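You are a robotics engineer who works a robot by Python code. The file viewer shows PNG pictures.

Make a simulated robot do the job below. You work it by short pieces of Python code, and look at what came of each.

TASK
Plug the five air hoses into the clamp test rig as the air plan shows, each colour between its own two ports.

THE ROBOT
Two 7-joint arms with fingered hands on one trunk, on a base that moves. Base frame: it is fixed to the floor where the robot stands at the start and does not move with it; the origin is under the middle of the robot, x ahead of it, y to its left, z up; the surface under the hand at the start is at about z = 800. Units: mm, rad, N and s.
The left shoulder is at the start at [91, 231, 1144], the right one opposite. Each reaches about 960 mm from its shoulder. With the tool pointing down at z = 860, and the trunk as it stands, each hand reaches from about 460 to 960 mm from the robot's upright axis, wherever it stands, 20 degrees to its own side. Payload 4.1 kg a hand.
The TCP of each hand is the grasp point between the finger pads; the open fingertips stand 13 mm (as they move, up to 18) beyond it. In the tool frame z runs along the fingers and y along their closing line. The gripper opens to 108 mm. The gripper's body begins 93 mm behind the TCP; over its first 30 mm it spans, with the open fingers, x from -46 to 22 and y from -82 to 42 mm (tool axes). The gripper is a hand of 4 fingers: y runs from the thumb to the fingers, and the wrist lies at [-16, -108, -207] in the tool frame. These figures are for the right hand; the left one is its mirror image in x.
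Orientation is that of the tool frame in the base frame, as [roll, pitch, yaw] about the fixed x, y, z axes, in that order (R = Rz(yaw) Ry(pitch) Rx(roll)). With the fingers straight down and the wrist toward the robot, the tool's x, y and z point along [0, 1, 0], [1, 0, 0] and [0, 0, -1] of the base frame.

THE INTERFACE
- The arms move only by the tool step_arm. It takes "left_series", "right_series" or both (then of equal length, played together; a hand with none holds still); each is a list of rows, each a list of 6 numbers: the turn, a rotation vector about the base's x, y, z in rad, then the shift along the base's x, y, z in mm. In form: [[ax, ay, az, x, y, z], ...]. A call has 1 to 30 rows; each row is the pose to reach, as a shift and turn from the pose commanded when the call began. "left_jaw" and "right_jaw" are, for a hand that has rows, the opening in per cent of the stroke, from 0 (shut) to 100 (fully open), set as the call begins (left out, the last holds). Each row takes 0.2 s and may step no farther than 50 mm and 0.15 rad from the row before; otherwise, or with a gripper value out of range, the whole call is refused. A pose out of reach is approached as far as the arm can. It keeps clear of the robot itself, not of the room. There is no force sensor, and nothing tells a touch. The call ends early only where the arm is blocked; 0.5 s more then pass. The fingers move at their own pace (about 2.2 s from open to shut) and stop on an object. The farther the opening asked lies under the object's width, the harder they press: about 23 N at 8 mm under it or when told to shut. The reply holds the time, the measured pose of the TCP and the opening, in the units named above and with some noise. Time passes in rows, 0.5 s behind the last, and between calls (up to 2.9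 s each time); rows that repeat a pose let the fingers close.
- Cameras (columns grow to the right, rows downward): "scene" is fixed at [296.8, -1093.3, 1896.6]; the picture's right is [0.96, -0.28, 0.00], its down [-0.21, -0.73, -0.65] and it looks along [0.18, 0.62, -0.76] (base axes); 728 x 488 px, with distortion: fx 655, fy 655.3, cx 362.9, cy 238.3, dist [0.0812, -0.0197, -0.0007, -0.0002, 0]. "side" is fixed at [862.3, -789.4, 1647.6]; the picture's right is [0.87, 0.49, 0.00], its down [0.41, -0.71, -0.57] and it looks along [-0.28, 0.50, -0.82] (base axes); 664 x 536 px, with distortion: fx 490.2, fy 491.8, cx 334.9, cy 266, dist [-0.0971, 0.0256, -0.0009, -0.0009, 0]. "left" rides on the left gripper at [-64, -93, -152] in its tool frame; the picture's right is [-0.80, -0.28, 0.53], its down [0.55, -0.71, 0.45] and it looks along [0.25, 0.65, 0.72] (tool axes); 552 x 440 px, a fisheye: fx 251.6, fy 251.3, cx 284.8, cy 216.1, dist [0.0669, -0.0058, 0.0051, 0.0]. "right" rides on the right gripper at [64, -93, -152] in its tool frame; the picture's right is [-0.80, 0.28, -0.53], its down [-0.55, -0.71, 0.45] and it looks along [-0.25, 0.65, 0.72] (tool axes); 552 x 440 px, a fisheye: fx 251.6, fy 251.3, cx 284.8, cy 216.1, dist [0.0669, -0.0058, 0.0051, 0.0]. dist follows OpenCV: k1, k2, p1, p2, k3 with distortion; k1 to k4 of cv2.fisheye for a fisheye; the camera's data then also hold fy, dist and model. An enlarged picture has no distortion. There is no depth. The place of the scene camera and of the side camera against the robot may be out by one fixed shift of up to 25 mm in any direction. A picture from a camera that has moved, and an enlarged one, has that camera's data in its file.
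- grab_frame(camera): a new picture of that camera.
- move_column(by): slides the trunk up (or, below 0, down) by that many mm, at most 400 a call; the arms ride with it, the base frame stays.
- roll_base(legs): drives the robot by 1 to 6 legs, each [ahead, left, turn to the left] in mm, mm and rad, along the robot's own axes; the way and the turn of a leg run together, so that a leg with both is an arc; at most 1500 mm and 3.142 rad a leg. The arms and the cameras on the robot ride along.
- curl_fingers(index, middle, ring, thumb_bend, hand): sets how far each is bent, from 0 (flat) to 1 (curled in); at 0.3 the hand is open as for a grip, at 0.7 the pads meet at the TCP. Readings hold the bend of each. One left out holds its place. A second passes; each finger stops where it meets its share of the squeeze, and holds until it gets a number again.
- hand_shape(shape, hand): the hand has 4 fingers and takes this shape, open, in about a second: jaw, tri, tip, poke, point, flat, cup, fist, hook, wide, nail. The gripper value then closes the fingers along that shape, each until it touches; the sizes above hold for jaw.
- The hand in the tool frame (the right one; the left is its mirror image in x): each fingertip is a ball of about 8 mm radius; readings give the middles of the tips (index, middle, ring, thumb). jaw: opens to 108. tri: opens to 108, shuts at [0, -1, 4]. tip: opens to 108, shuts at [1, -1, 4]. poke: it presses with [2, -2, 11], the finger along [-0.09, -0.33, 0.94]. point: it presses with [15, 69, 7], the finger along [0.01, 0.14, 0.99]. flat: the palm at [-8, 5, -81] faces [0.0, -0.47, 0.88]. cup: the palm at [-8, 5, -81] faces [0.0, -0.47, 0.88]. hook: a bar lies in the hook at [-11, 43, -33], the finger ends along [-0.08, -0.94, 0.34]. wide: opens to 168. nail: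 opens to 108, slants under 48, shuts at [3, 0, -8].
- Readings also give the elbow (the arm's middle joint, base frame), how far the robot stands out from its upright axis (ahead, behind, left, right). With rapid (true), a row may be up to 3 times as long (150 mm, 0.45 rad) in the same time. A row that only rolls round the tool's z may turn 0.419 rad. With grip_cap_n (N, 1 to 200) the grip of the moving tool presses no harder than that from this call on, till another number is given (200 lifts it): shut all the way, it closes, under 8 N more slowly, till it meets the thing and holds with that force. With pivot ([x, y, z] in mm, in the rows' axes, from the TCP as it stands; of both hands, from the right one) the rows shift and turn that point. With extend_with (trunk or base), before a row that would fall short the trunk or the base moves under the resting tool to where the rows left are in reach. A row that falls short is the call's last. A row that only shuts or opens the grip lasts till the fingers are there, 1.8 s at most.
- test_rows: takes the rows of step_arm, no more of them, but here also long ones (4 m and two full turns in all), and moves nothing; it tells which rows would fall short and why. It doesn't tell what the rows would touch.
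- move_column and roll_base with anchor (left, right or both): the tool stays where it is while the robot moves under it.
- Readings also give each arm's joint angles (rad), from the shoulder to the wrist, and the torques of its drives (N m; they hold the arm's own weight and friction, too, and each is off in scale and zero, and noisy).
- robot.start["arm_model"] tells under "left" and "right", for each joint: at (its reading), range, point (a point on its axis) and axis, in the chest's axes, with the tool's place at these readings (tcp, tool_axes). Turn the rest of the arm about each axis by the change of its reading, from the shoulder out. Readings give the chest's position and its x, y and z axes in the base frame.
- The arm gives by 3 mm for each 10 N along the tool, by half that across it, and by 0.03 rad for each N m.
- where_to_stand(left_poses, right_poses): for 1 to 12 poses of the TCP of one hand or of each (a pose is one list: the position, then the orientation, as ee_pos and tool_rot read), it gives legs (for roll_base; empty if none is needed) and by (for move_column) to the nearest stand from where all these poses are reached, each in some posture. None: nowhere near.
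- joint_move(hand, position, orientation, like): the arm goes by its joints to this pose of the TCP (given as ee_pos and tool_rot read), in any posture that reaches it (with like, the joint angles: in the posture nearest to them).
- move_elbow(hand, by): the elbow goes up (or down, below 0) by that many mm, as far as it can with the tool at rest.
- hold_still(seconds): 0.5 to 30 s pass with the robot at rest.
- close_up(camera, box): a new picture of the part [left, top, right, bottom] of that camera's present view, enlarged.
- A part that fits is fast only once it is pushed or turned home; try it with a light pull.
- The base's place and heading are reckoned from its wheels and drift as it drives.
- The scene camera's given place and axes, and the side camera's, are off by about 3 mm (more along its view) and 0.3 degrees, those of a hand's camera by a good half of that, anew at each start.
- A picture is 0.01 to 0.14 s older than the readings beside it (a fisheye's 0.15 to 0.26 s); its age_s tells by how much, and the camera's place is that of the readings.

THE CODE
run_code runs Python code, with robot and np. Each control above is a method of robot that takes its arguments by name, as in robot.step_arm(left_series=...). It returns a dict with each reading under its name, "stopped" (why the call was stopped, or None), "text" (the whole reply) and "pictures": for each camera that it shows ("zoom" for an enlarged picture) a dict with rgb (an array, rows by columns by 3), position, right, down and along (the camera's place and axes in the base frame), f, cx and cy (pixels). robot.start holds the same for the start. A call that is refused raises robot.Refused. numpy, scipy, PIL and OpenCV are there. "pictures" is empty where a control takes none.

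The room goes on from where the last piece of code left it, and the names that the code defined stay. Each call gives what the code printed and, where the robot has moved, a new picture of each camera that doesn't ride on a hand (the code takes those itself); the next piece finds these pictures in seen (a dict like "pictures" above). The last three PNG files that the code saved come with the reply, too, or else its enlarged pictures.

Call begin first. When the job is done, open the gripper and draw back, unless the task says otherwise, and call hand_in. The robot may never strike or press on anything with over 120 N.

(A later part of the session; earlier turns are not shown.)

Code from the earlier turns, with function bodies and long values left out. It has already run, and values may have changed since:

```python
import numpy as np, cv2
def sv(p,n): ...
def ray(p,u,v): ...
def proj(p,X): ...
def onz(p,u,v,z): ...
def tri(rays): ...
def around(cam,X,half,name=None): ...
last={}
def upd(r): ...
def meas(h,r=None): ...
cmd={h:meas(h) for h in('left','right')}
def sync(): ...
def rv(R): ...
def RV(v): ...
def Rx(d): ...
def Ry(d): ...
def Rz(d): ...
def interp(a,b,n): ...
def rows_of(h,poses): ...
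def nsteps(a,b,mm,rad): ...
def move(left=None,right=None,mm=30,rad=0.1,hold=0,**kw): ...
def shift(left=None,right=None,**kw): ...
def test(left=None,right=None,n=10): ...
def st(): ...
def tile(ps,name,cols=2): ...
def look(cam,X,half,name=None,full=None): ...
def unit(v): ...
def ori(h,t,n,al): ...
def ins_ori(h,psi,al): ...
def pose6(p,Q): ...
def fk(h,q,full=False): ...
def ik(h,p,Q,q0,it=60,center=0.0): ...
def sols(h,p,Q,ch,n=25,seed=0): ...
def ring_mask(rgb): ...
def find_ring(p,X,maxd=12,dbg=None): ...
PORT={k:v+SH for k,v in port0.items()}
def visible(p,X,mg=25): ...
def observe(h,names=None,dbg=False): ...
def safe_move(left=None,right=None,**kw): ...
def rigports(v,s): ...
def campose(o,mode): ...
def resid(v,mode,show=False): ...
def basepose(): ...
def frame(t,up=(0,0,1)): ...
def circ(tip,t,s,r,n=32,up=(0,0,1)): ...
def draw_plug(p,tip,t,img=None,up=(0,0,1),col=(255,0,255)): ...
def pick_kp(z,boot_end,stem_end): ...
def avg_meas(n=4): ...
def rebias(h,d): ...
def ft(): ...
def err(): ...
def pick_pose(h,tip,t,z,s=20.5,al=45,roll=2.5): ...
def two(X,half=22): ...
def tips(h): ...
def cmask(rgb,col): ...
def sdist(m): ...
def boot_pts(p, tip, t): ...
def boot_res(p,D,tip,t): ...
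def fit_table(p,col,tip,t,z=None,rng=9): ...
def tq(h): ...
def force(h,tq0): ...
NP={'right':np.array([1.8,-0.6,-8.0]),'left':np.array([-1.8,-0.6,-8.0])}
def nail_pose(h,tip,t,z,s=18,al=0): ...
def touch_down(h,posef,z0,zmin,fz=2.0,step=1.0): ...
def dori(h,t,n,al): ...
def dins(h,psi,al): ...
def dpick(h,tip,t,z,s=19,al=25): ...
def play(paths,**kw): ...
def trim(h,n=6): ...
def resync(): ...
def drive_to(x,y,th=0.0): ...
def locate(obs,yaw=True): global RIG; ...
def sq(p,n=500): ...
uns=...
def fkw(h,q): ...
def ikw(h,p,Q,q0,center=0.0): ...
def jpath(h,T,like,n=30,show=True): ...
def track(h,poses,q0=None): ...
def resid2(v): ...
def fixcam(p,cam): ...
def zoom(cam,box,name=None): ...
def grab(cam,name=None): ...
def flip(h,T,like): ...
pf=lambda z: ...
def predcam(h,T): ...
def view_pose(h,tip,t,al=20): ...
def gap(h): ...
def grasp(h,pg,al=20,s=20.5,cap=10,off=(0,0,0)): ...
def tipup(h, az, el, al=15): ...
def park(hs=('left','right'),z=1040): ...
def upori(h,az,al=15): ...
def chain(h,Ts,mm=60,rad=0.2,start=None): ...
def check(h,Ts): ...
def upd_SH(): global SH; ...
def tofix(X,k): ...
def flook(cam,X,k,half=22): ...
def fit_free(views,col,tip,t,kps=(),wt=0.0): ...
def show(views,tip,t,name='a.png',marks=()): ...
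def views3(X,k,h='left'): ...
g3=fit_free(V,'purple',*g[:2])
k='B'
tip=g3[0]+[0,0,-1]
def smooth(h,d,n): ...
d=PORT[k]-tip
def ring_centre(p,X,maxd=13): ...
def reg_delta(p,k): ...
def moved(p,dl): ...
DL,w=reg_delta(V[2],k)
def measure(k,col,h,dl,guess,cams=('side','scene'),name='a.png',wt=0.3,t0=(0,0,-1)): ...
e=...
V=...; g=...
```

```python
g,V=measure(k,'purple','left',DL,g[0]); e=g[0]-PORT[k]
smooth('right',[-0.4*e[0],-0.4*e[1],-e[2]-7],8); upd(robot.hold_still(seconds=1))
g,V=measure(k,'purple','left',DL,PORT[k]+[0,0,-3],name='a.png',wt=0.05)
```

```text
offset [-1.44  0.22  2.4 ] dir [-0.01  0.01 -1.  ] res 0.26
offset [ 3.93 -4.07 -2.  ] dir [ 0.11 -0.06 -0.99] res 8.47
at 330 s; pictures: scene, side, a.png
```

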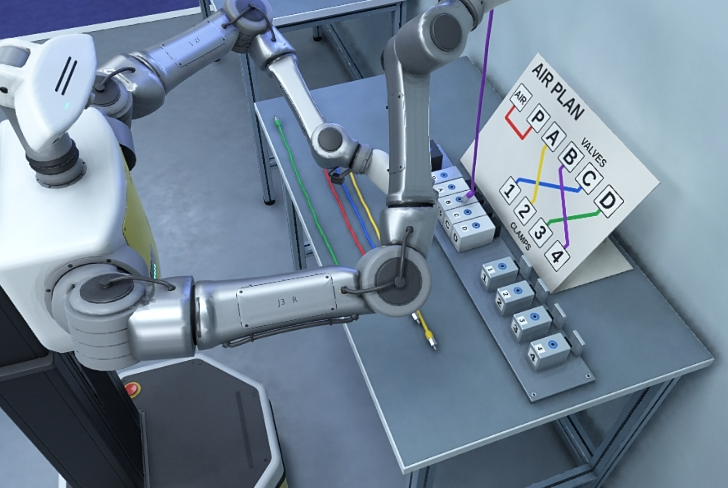

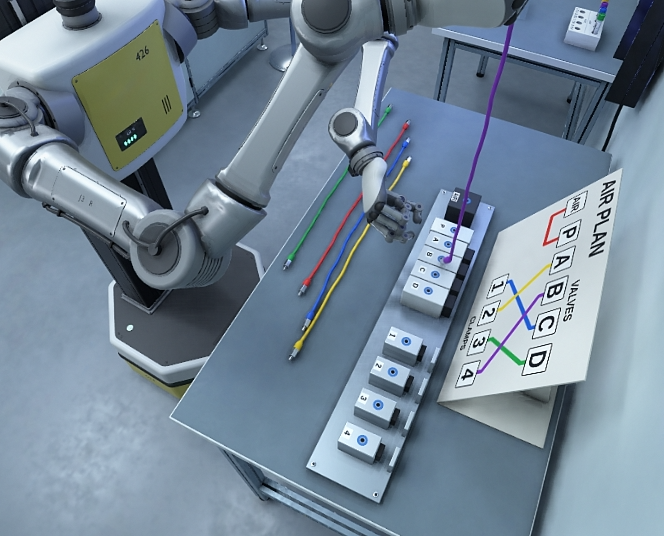

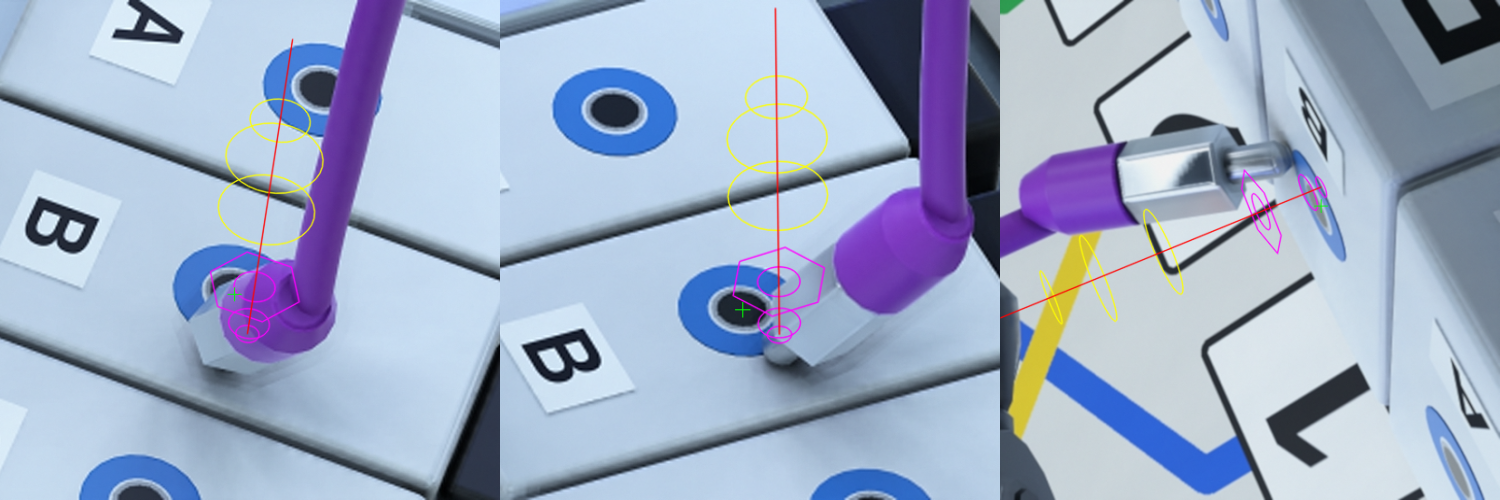

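```python
smooth('right',[0,0,20],8); upd(robot.hold_still(seconds=3))
g,V=measure(k,'purple','left',DL,PORT[k]+[0,0,13])
def air_pose(h,tip,psi,al=20,s=20.5,back=2.2):
    Q=dins(h,psi,al); n=unit([Q[0,2],Q[1,2],0]); c=np.array(tip)+[0,0,s]-n*back
    return c-Q@NP[h],Q,n
p,Q,n=air_pose('left',g[0]-DL,0)
move(left=(p-n*35,Q),mm=10); print(trim('left',5)); move(left=(p-n*15,Q),mm=5); move(left=(p,Q),mm=3,hold=2); err(); ft()
V=[flook('side',g[0]+[0,0,20],k),flook('scene',g[0]+[0,0,20],k),look('left',meas('left')[0],30)]
tile([sq(v) for v in V],'b.png',3)
```

```text
offset [ 0.65  2.3  12.94] dir [-0.01  0.06 -1.  ] res 0.26
[-0.33  0.48 -0.71]
l [-0.57 -0.01  1.03] tq [23.98  8.8  11.26 -0.1  -0.04 -0.59  0.04] r [1.97 1.19 0.01] tq [27.89  6.13  8.25  4.74 -1.1   1.01 -0.26]
L [-2.5, 19.4, -6.0] [0.0, -19.8, -9.0] 23.6 R [3.4, 10.0, -8.0] [2.4, -11.0, -8.7] 4.2
at 343 s; pictures: scene, side, a.png, b.png
```

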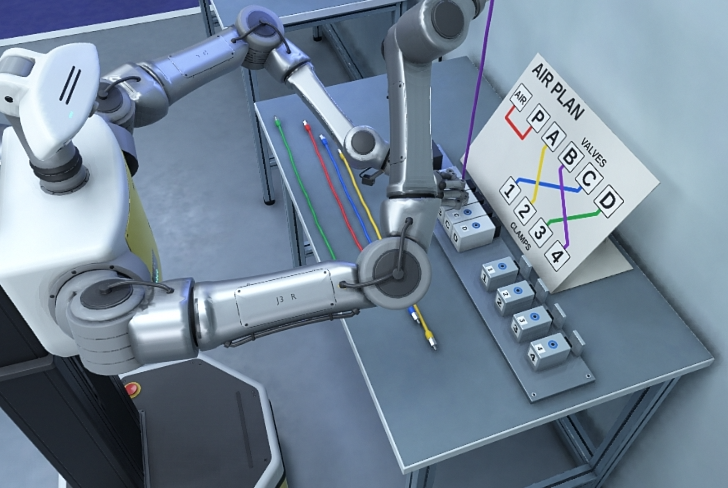

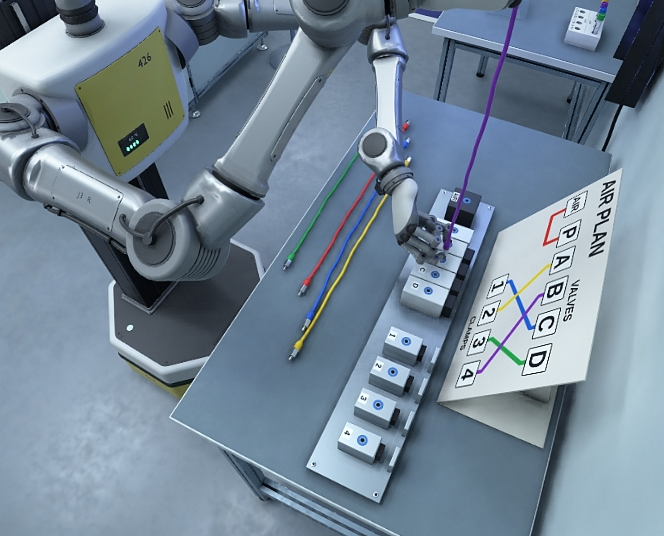

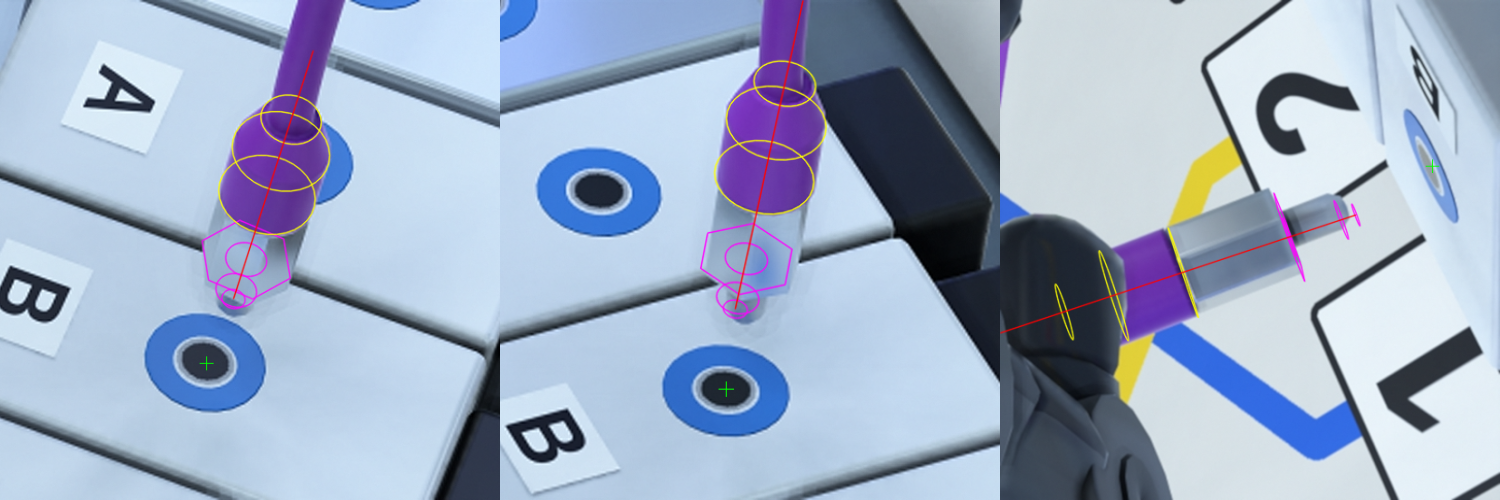

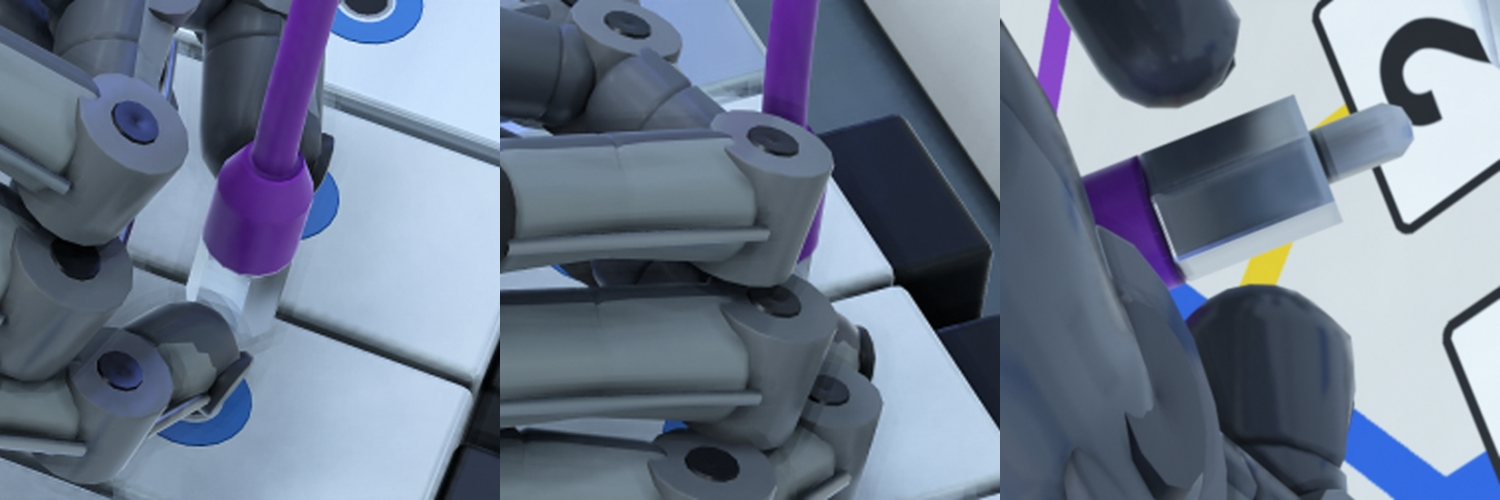

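```python
shift(left=n*1.5,hold=1)
shift(left=[0,0,0],left_jaw=0,grip_cap_n=5,hold=4); ft()
shift(left=[0,0,0],grip_cap_n=10,hold=2); ft()
def lview(h,k):
    z=look(h,PORT[k]+[0,0,14],36); r=reg_delta(z,k); print('reg',r)
    return z,r
z,r=lview('left',k)
V=[flook('side',g[0]+[0,0,14],k),flook('scene',g[0]+[0,0,14],k),moved(z,r[0] if r else DL)]
show(V,g[0],[0,0,-1],marks=[PORT[k]])
```

```text
L [-3.4, 10.2, -7.1] [-1.4, -13.0, -8.8] 6.6 R [3.4, 10.0, -8.0] [1.7, -11.2, -9.4] 4.2
L [-3.4, 10.2, -7.1] [-1.5, -12.4, -9.0] 6.0 R [3.4, 10.0, -8.0] [1.7, -11.2, -9.4] 4.6
reg None
at 347 s; pictures: scene, side, a.png
```

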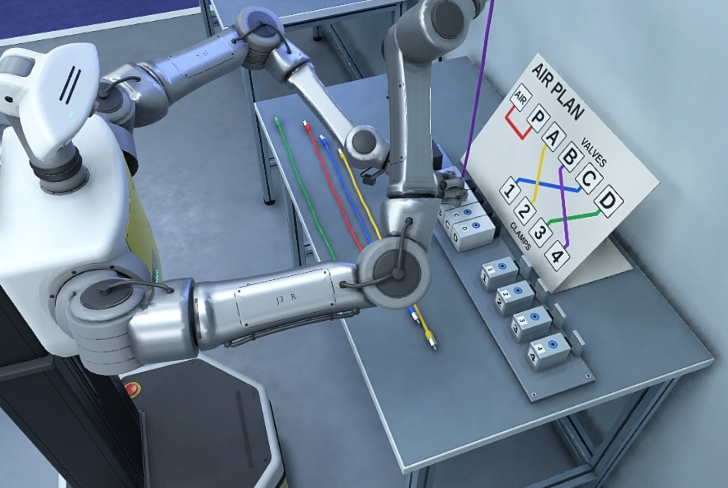

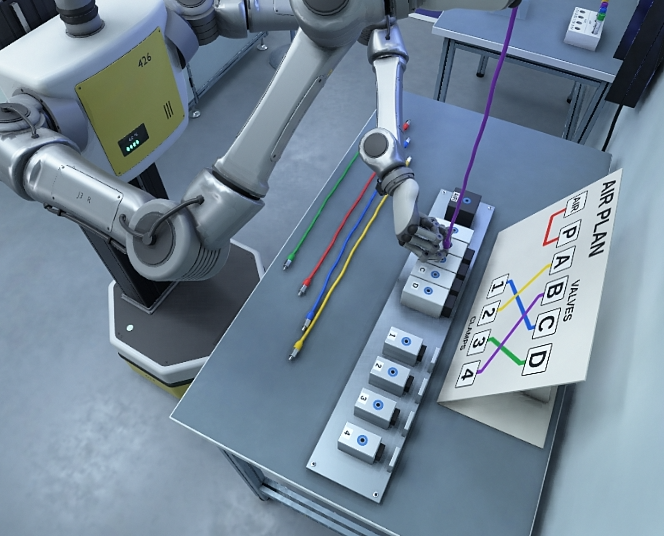

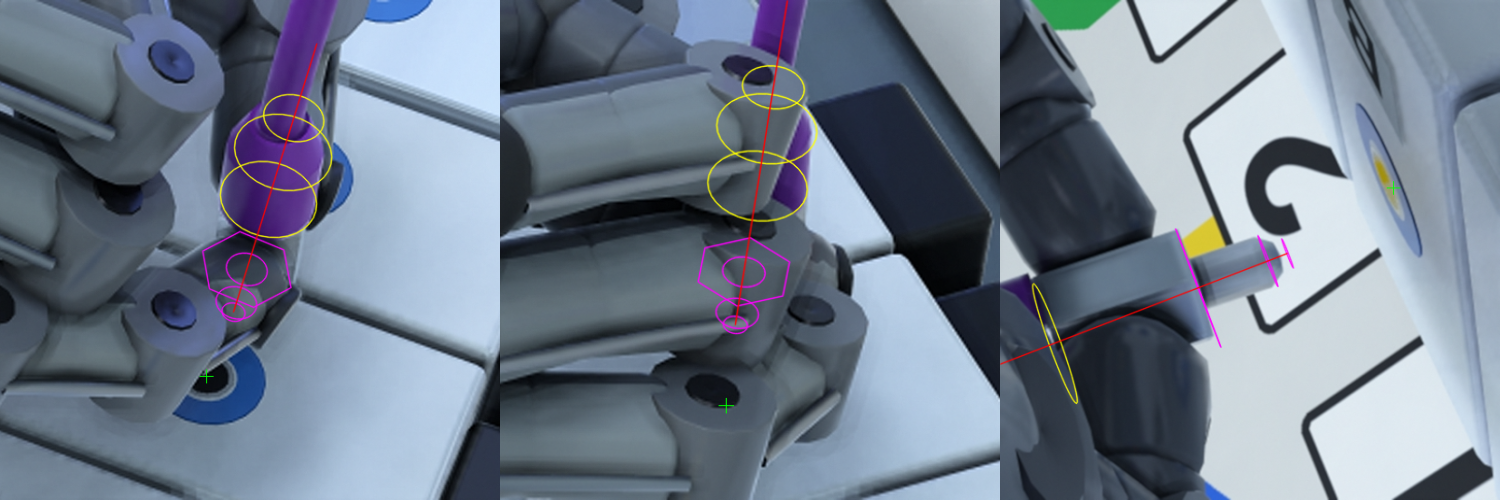

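```python
def ring_centre(p,X,maxd=13):
    uv=proj(p,X); sc=p['f']/((X-p['position'])@p['along'])
    f=cv2.GaussianBlur(np.asarray(p['rgb']).astype(np.float32),(0,0),0.8); b=(f[...,2]-f[...,0])/(f[...,2]+30)
    th=np.linspace(0,2*np.pi,24,endpoint=False); reg=np.zeros(b.shape,np.uint8)
    cv2.fillPoly(reg,[np.round(proj(p,X+9.5*np.c_[np.cos(th),np.sin(th),0*th])).astype(np.int32)],1)
    r=int(3.2*sc); reg=cv2.dilate(reg,cv2.getStructuringElement(cv2.MORPH_ELLIPSE,(2*r+1,2*r+1)))>0
    hi=np.percentile(b[reg],96); lo=np.median(b[reg]) if (b[reg]>hi*0.75).mean()<0.4 else np.percentile(b[reg],15)
    m=((b>(hi+lo)/2)&reg&(f[...,1]>f[...,0])).astype(np.uint8); m=cv2.morphologyEx(m,cv2.MORPH_OPEN,np.ones((2,2),np.uint8))
    n,lab,stats,cen=cv2.connectedComponentsWithStats(m)
    if n<2: return None
    keep=[i for i in range(1,n) if stats[i,4]>0.2*stats[1:,4].max()]
    pts=np.argwhere(np.isin(lab,keep))[:,::-1].astype(np.float32)
    (cx,cy),(w,h),a=cv2.minAreaRect(pts); M=cv2.moments(cv2.convexHull(pts))
    if M['m00']<1: return None
    return np.array([M['m10']/M['m00'],M['m01']/M['m00']]),max(w,h)/sc
print(ring_centre(z,PORT[k]),reg_delta(z,k))
def xy(p,uv): return np.array([(uv[0]-p['cx'])/p['f'],(uv[1]-p['cy'])/p['f']])
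def uvof(p,q): return (q[0]*p['f']+p['cx'],q[1]*p['f']+p['cy'])
zt=look('left',g[0]-DL+[0,0,12],22)
im=cv2.resize(np.asarray(zt['rgb']).astype(np.uint8),(1104,1104),interpolation=cv2.INTER_CUBIC)
def grid(im,step=100):
    im=im.copy()
    for x in range(0,im.shape[1],step):
        for y in range(0,im.shape[0],step): cv2.drawMarker(im,(x,y),(255,0,0),cv2.MARKER_CROSS,6,1)
    return im
sv({'rgb':grid(im)},'a.png')
```

```text
(array([429.75, 199.89]), np.float64(17.526875324472982)) (array([0.58, 0.57, 2.2 ]), np.float64(17.526875324472982))
at 347 s; pictures: a.png
```

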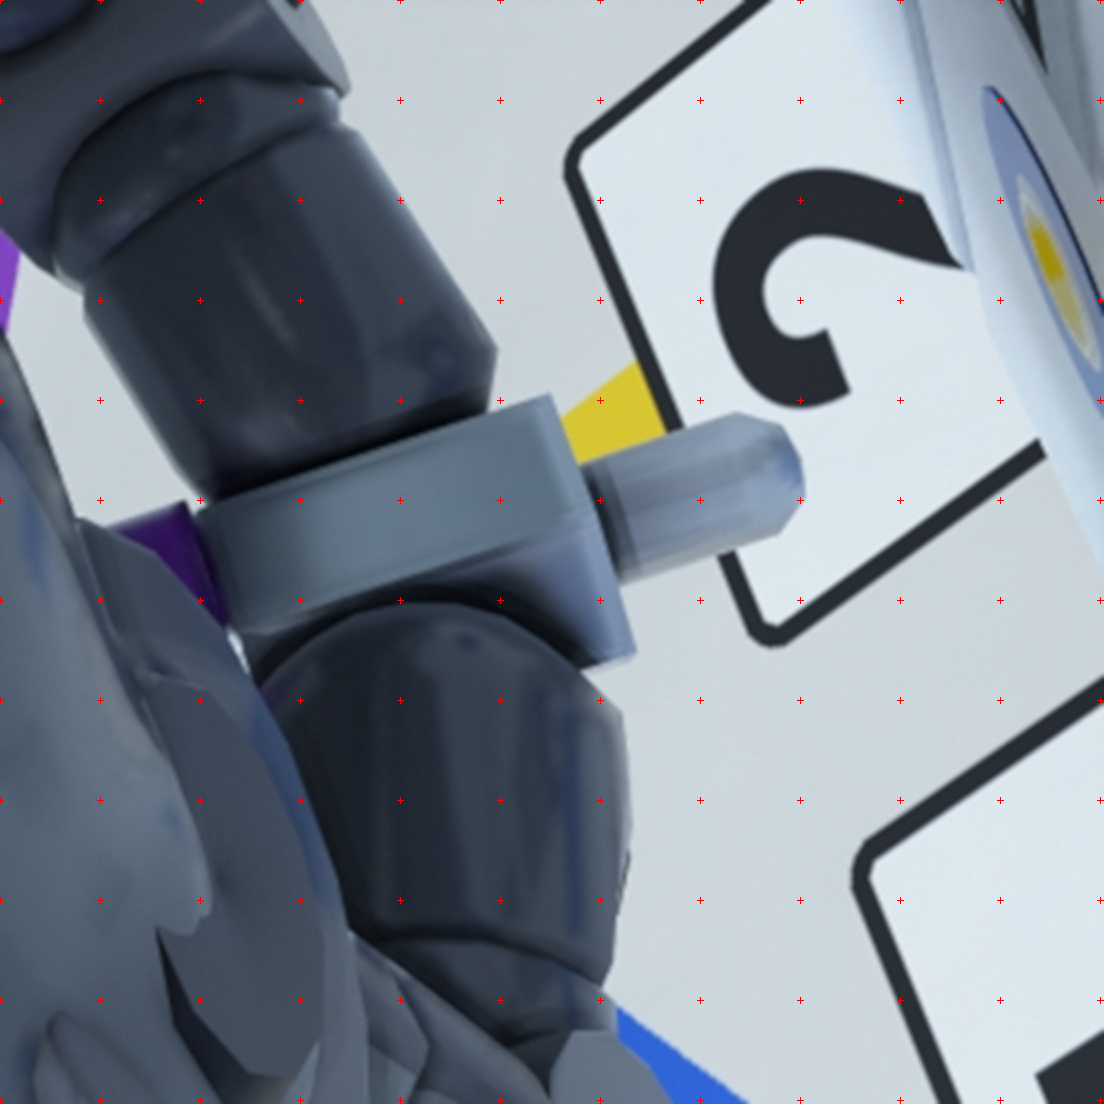

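```python
KP={'left':[(xy(zt,((u-.5)/2,(v-.5)/2)),s) for (u,v),s in(((797,460),0),((593,524),10),((241,639),26))]}
def held(h,k,col,guess,cams=('side',),name='a.png',dl=None,t0=(0,0,-1),extra=()):
    z=look(h,PORT[k]+[0,0,10],32)
    if dl is None:
        r=reg_delta(z,k); dl=r[0]; print('reg',dl,round(r[1],1),end=' ')
    z=moved(z,dl)
    V=[flook(c,np.array(guess)+[0,0,20],k) for c in cams]+list(extra)
    g=fit_free(V,col,np.array(guess,float),t0,kps=[(z,uvof(z,q),s) for q,s in KP[h]],wt=0.05)
    print('offset',g[0]-PORT[k],'tilt',np.degrees(g[1][:2]),'res',round(g[2],2))
    if name: show(V+[z],*g[:2],name=name,marks=[PORT[k]])
    return g,dl
g,dl=held('left',k,'purple',g[0])
```

```text
reg [0.58 0.57 2.22] 17.5 offset [ 0.97  3.07 12.87] tilt [1.75 2.53] res 0.2
at 347 s; pictures: a.png
```

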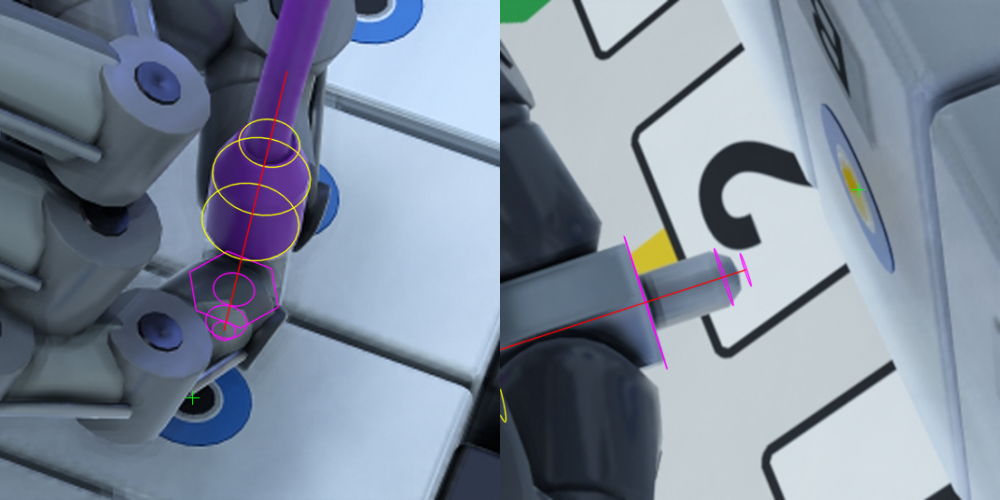

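```python
def correct(h,g,k,dl,z,gain=1.0,rot=0.0,other=None,extra=0,n=4):
    p,Q=cmd[h]; tipr=g[0]-dl; Rr=RV(rot*np.cross(g[1],[0,0,-1])); e=g[0]-PORT[k]
    d=np.array([-gain*e[0],-gain*e[1],z-e[2]])
    T=(tipr+Rr@(p-tipr)+d,Rr@Q); paths={h:interp(cmd[h],T,n)+[T]}
    if other: To=(cmd[other][0]+[0,0,d[2]-extra],cmd[other][1]); paths[other]=interp(cmd[other],To,n)+[To]
    play(paths); return g[0]+d
gs=correct('left',g,k,dl,3.0,rot=0.9,other='right',extra=2)
g,dl=held('left',k,'purple',gs); ft()
```

```text
reg [0.04 0.06 0.21] 17.4 offset [-1.07  0.33  1.88] tilt [-1.15 -0.45] res 0.32
L [-3.4, 10.2, -7.1] [-1.5, -12.4, -9.0] 5.7 R [3.4, 10.0, -8.0] [1.7, -11.2, -9.4] 4.3
at 349 s; pictures: scene, side, a.png
```

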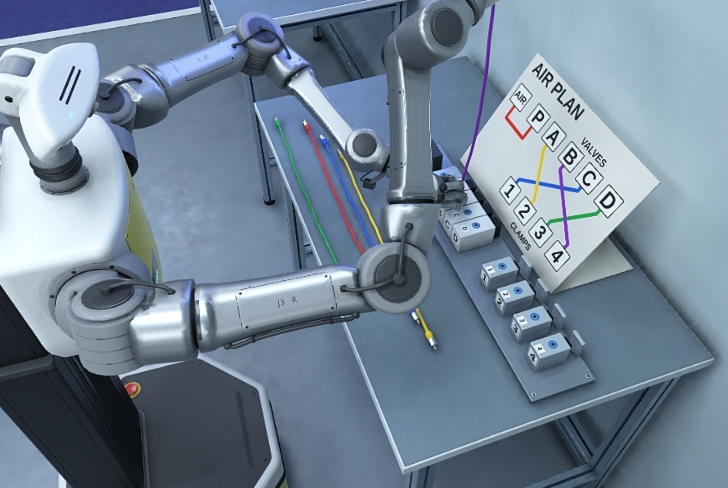

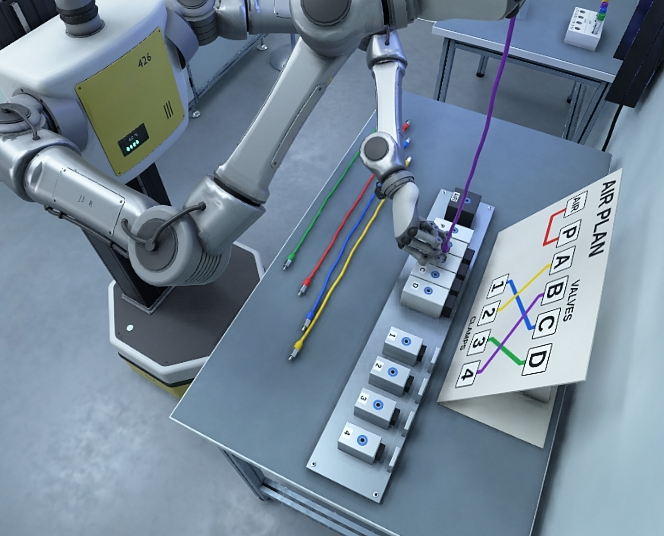

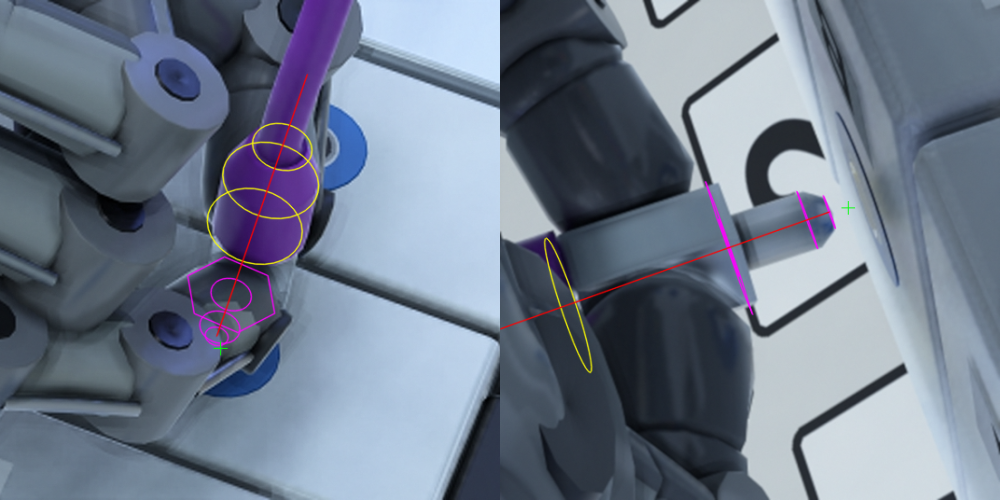

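```python
def manual_reg(h,k,dl,uv,n=500):
    z=moved(look(h,PORT[k]+[0,0,10],32),dl); o,d=ray(z,*uns(z,uv,n)); X=PORT[k]-o
    return dl+X-d*(X@d)
dl=manual_reg('left',k,dl,(367,199)); print(dl)
g,dl=held('left',k,'purple',g[0],dl=dl)
```

```text
[0.23 0.13 2.18]
offset [ 0.64 -0.25  2.84] tilt [ 1.47 -0.24] res 0.18
at 349 s; pictures: a.png
```

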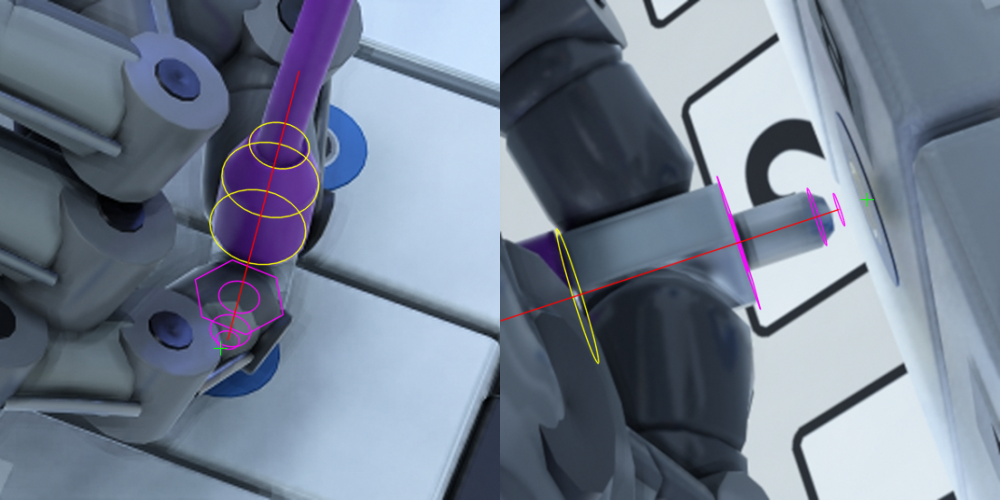

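```python
def push(h,steps,other=None,t0=None,fmax=25,pics=(),**kw):
    t0=tq(h) if t0 is None else t0; ims=[]; tot=0
    for i,dz in enumerate(steps):
        a={h:[0,0,-dz]}
        if other: a[other]=[0,0,-dz]
        shift(**a,**kw); tot+=dz; F=force(h,t0)
        print(round(tot,1),'F',F.round(1),'lag',(meas(h)[0]-cmd[h][0]).round(1),'tips',last[h+'_fingertips'][0],last[h+'_fingertips'][3])
        if i in pics or F[2]>fmax: ims.append(sq(look(h,meas(h)[0]+[0,0,-8],32)))
        if F[2]>fmax: break
    return ims
T0=tq('left')
ims=push('left',[2.5,1.5,1.5,1.5],other='right',t0=T0,fmax=8,pics=(1,2,3)); tile(ims,'a.png',3)
```

```text
2.5 F [-1.2  0.5  0.5] lag [-0.6  0.4 -0.6] tips [-3.4, 10.2, -7.1] [-1.5, -12.4, -9.0]
4.0 F [ 0.6 -1.  -0.2] lag [-0.   0.4 -0.2] tips [-3.4, 10.2, -7.1] [-1.5, -12.4, -9.0]
5.5 F [-0.8 -0.4  0.4] lag [-0.1  0.7  1.6] tips [-3.4, 10.2, -7.1] [-1.5, -12.4, -9.0]
7.0 F [-2.6  0.7  3.9] lag [-0.8 -0.1  2.3] tips [-3.4, 10.2, -7.1] [-1.5, -12.4, -9.0]
at 352 s; pictures: scene, side, a.png
```

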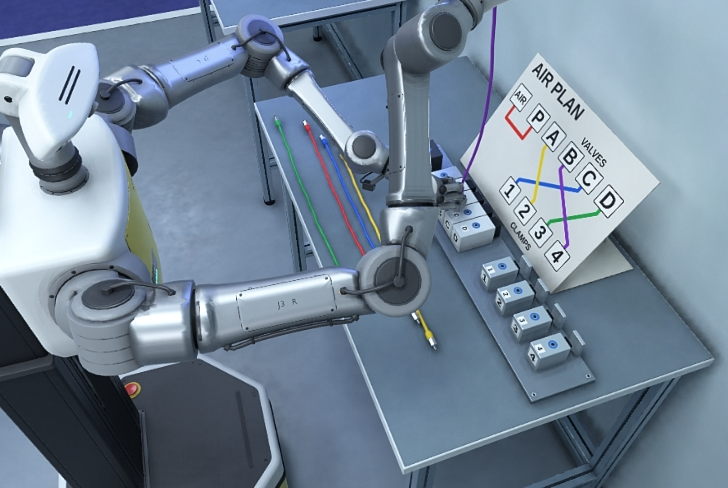

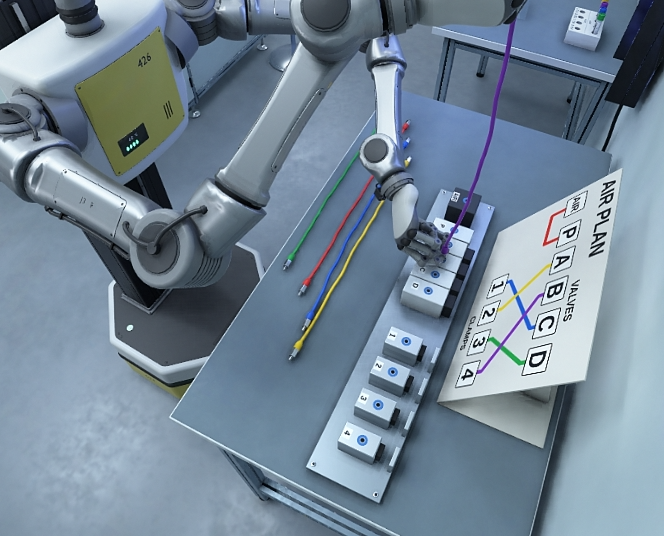

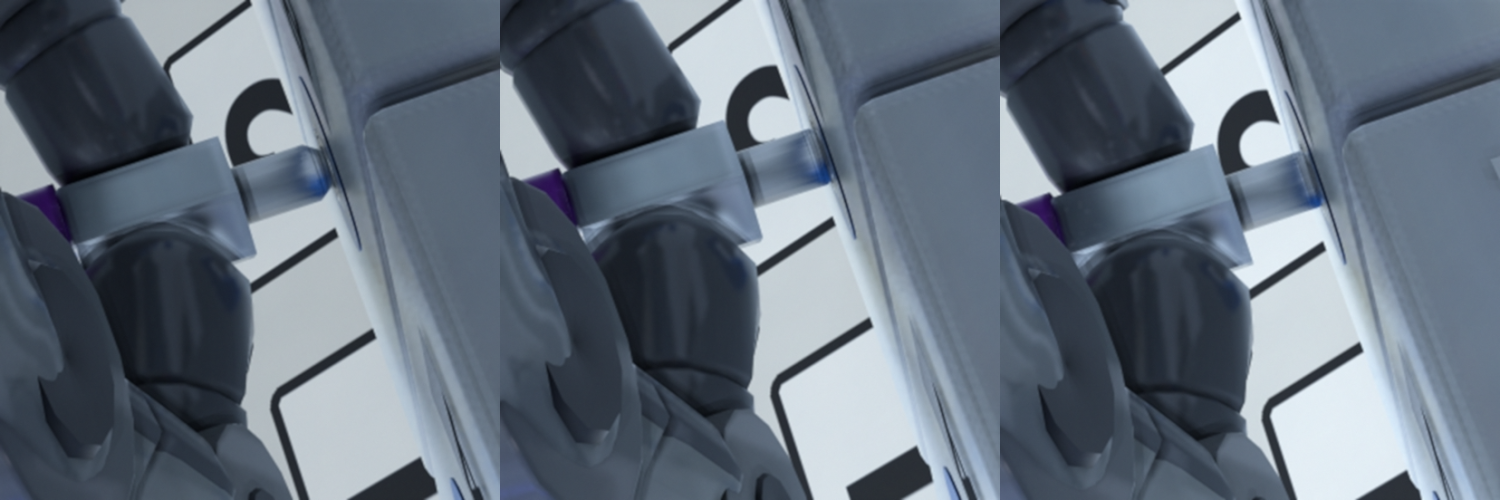

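```python
ims=push('left',[1.5,1.5,1.5],t0=T0,fmax=12,pics=(0,1,2)); tile(ims,'a.png',3)
sv(flook('side',PORT[k]+[0,0,20],k),'b.png')
```

```text
1.5 F [-1.1 -0.   4.8] lag [ 0.4 -0.1  2.6] tips [-3.4, 10.2, -7.1] [-1.5, -12.4, -9.0]
3.0 F [-0.9  0.1  6.4] lag [-0.2 -0.2  3. ] tips [-3.4, 10.2, -7.1] [-1.5, -12.4, -9.0]
4.5 F [-2.9  0.7  8.3] lag [-0.9 -0.   3. ] tips [-3.4, 10.2, -7.1] [-1.5, -12.4, -9.0]
at 354 s; pictures: scene, side, a.png, b.png
```

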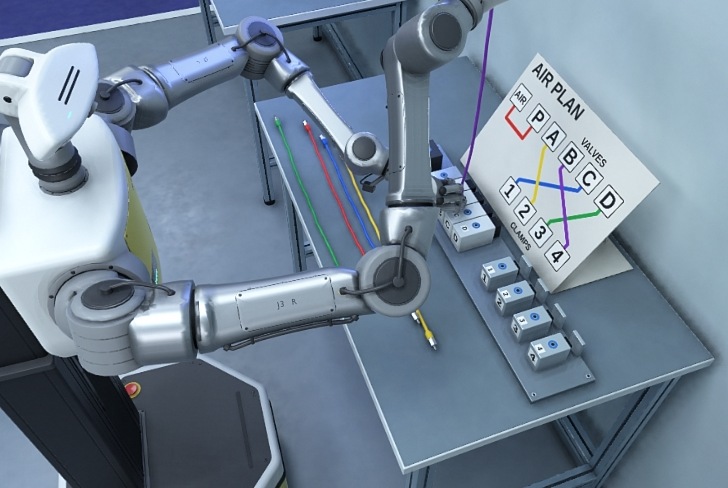

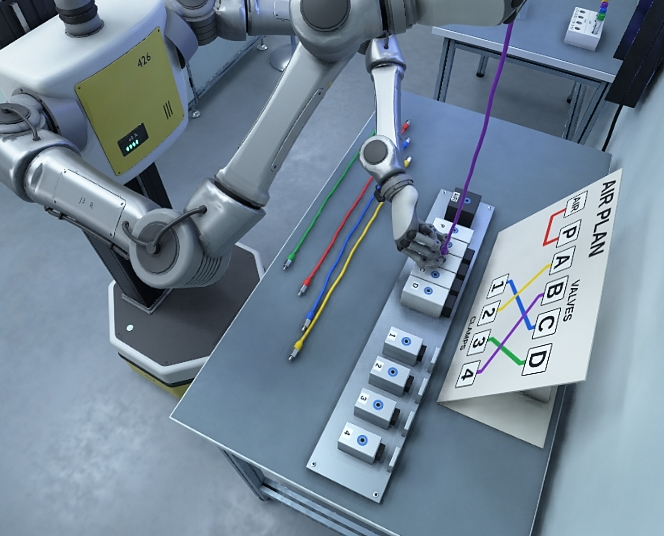

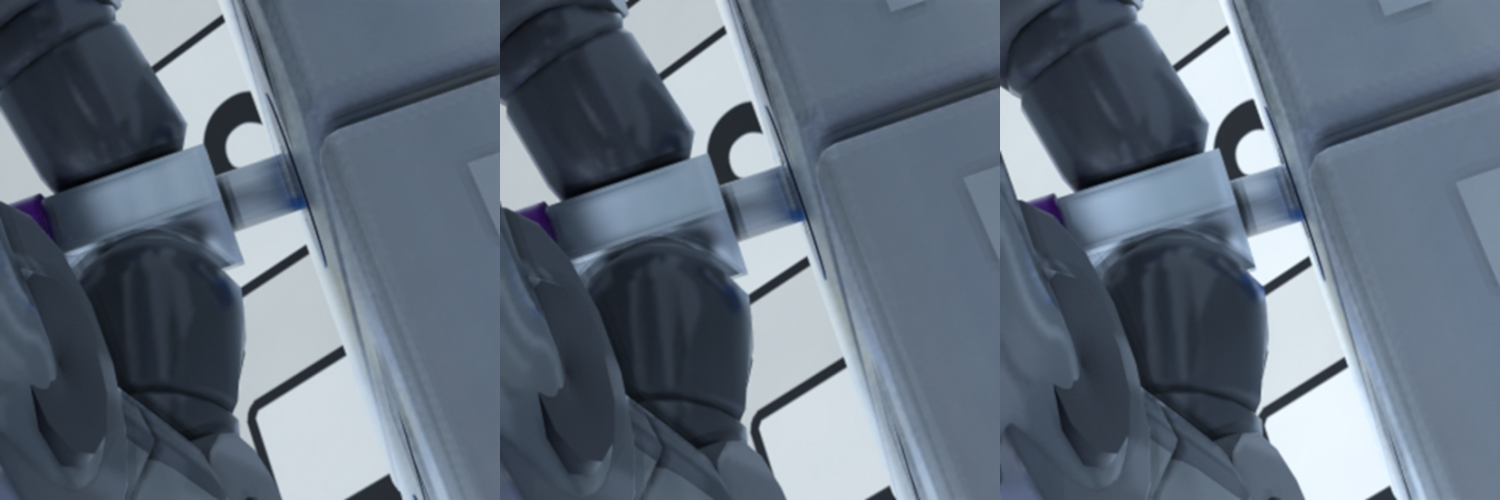

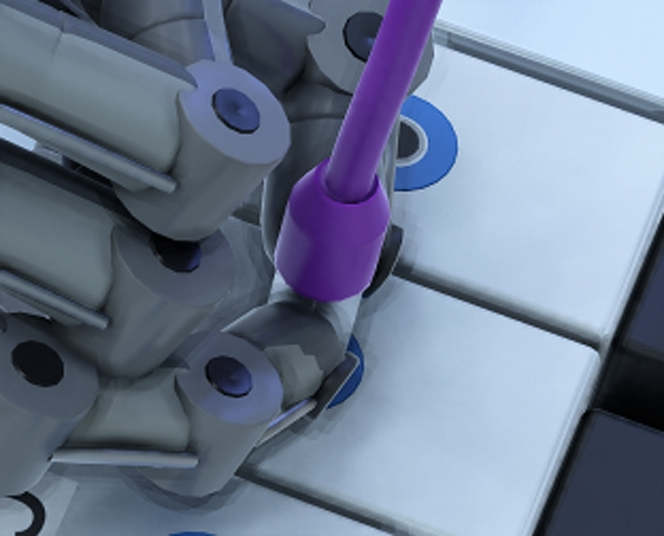

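```python
shift(left=[0,0,0],left_jaw=0,grip_cap_n=16,hold=1)
ims=push('left',[1.5,1.5,1.5,1.5,1.5,1.5],t0=T0,fmax=20,pics=(0,1,2,3,4,5)); tile(ims,'a.png',3)
```

```text
1.5 F [-0.3 -0.9  8.7] lag [-0.9 -0.3  4.2] tips [-3.4, 10.2, -7.1] [-2.3, -10.5, -9.9]
3.0 F [-1.4  0.1 12. ] lag [ 0.2 -1.4  6. ] tips [-3.4, 10.2, -7.1] [-2.3, -10.5, -9.9]
4.5 F [-1.8  0.3  7.5] lag [-0.9 -0.3  2.4] tips [-4.6, 8.8, -7.3] [-2.3, -10.5, -9.9]
6.0 F [-2.   0.4  8.9] lag [-0.6 -0.4  3.6] tips [-4.9, 8.9, -8.0] [-2.3, -10.5, -9.9]
7.5 F [-2.4  1.1 11.6] lag [-0.7 -0.4  4.9] tips [-4.9, 8.9, -8.0] [-2.3, -10.5, -9.9]
9.0 F [-2.1  1.9 12.1] lag [-1.7 -0.9  6.7] tips [-3.1, 9.0, -8.0] [-2.3, -10.5, -9.9]
at 360 s; pictures: scene, side, a.png
```

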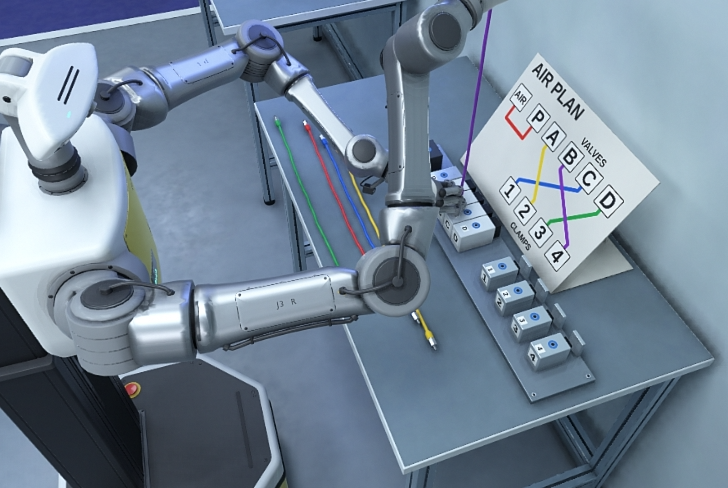

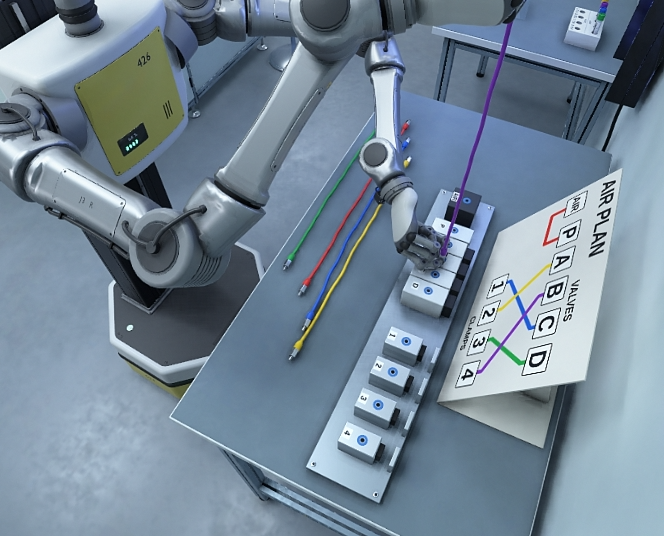

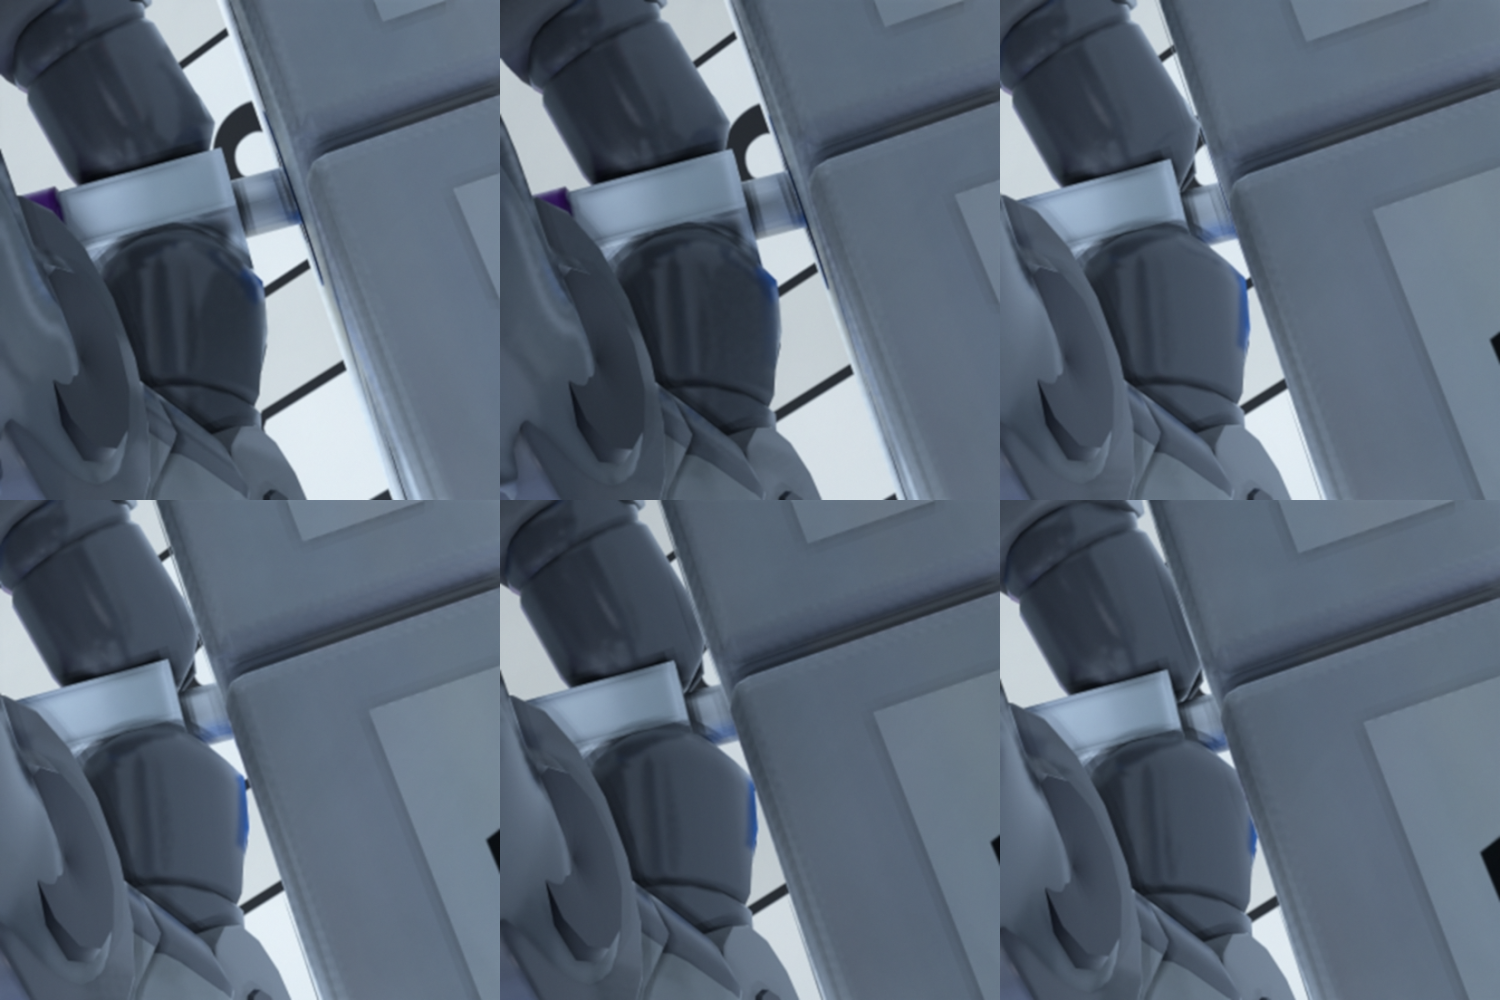

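```python
shift(left=[0,0,6],mm=2,hold=1); print(force('left',T0)); a=sq(look('left',meas('left')[0]+[0,0,-8],32))
shift(left=[0,0,0],left_jaw=21,hold=4); b=sq(look('left',meas('left')[0]+[0,0,-8],32))
shift(left=[-8,0,6],mm=5); safe_move(left=(PORT[k]+[-55,5,42],dins('left',0,20)),mm=12,hold=2)
tile([a,b],'b.png')
z=look('left',PORT[k]+[0,0,14],36)
tile([sq(flook('side',PORT[k]+[0,0,14],k)),sq(flook('scene',PORT[k]+[0,0,14],k)),sq(z)],'a.png',3)
```

```text
[-0.66 -0.42  3.73]
at 367 s; pictures: scene, side, b.png, a.png
```

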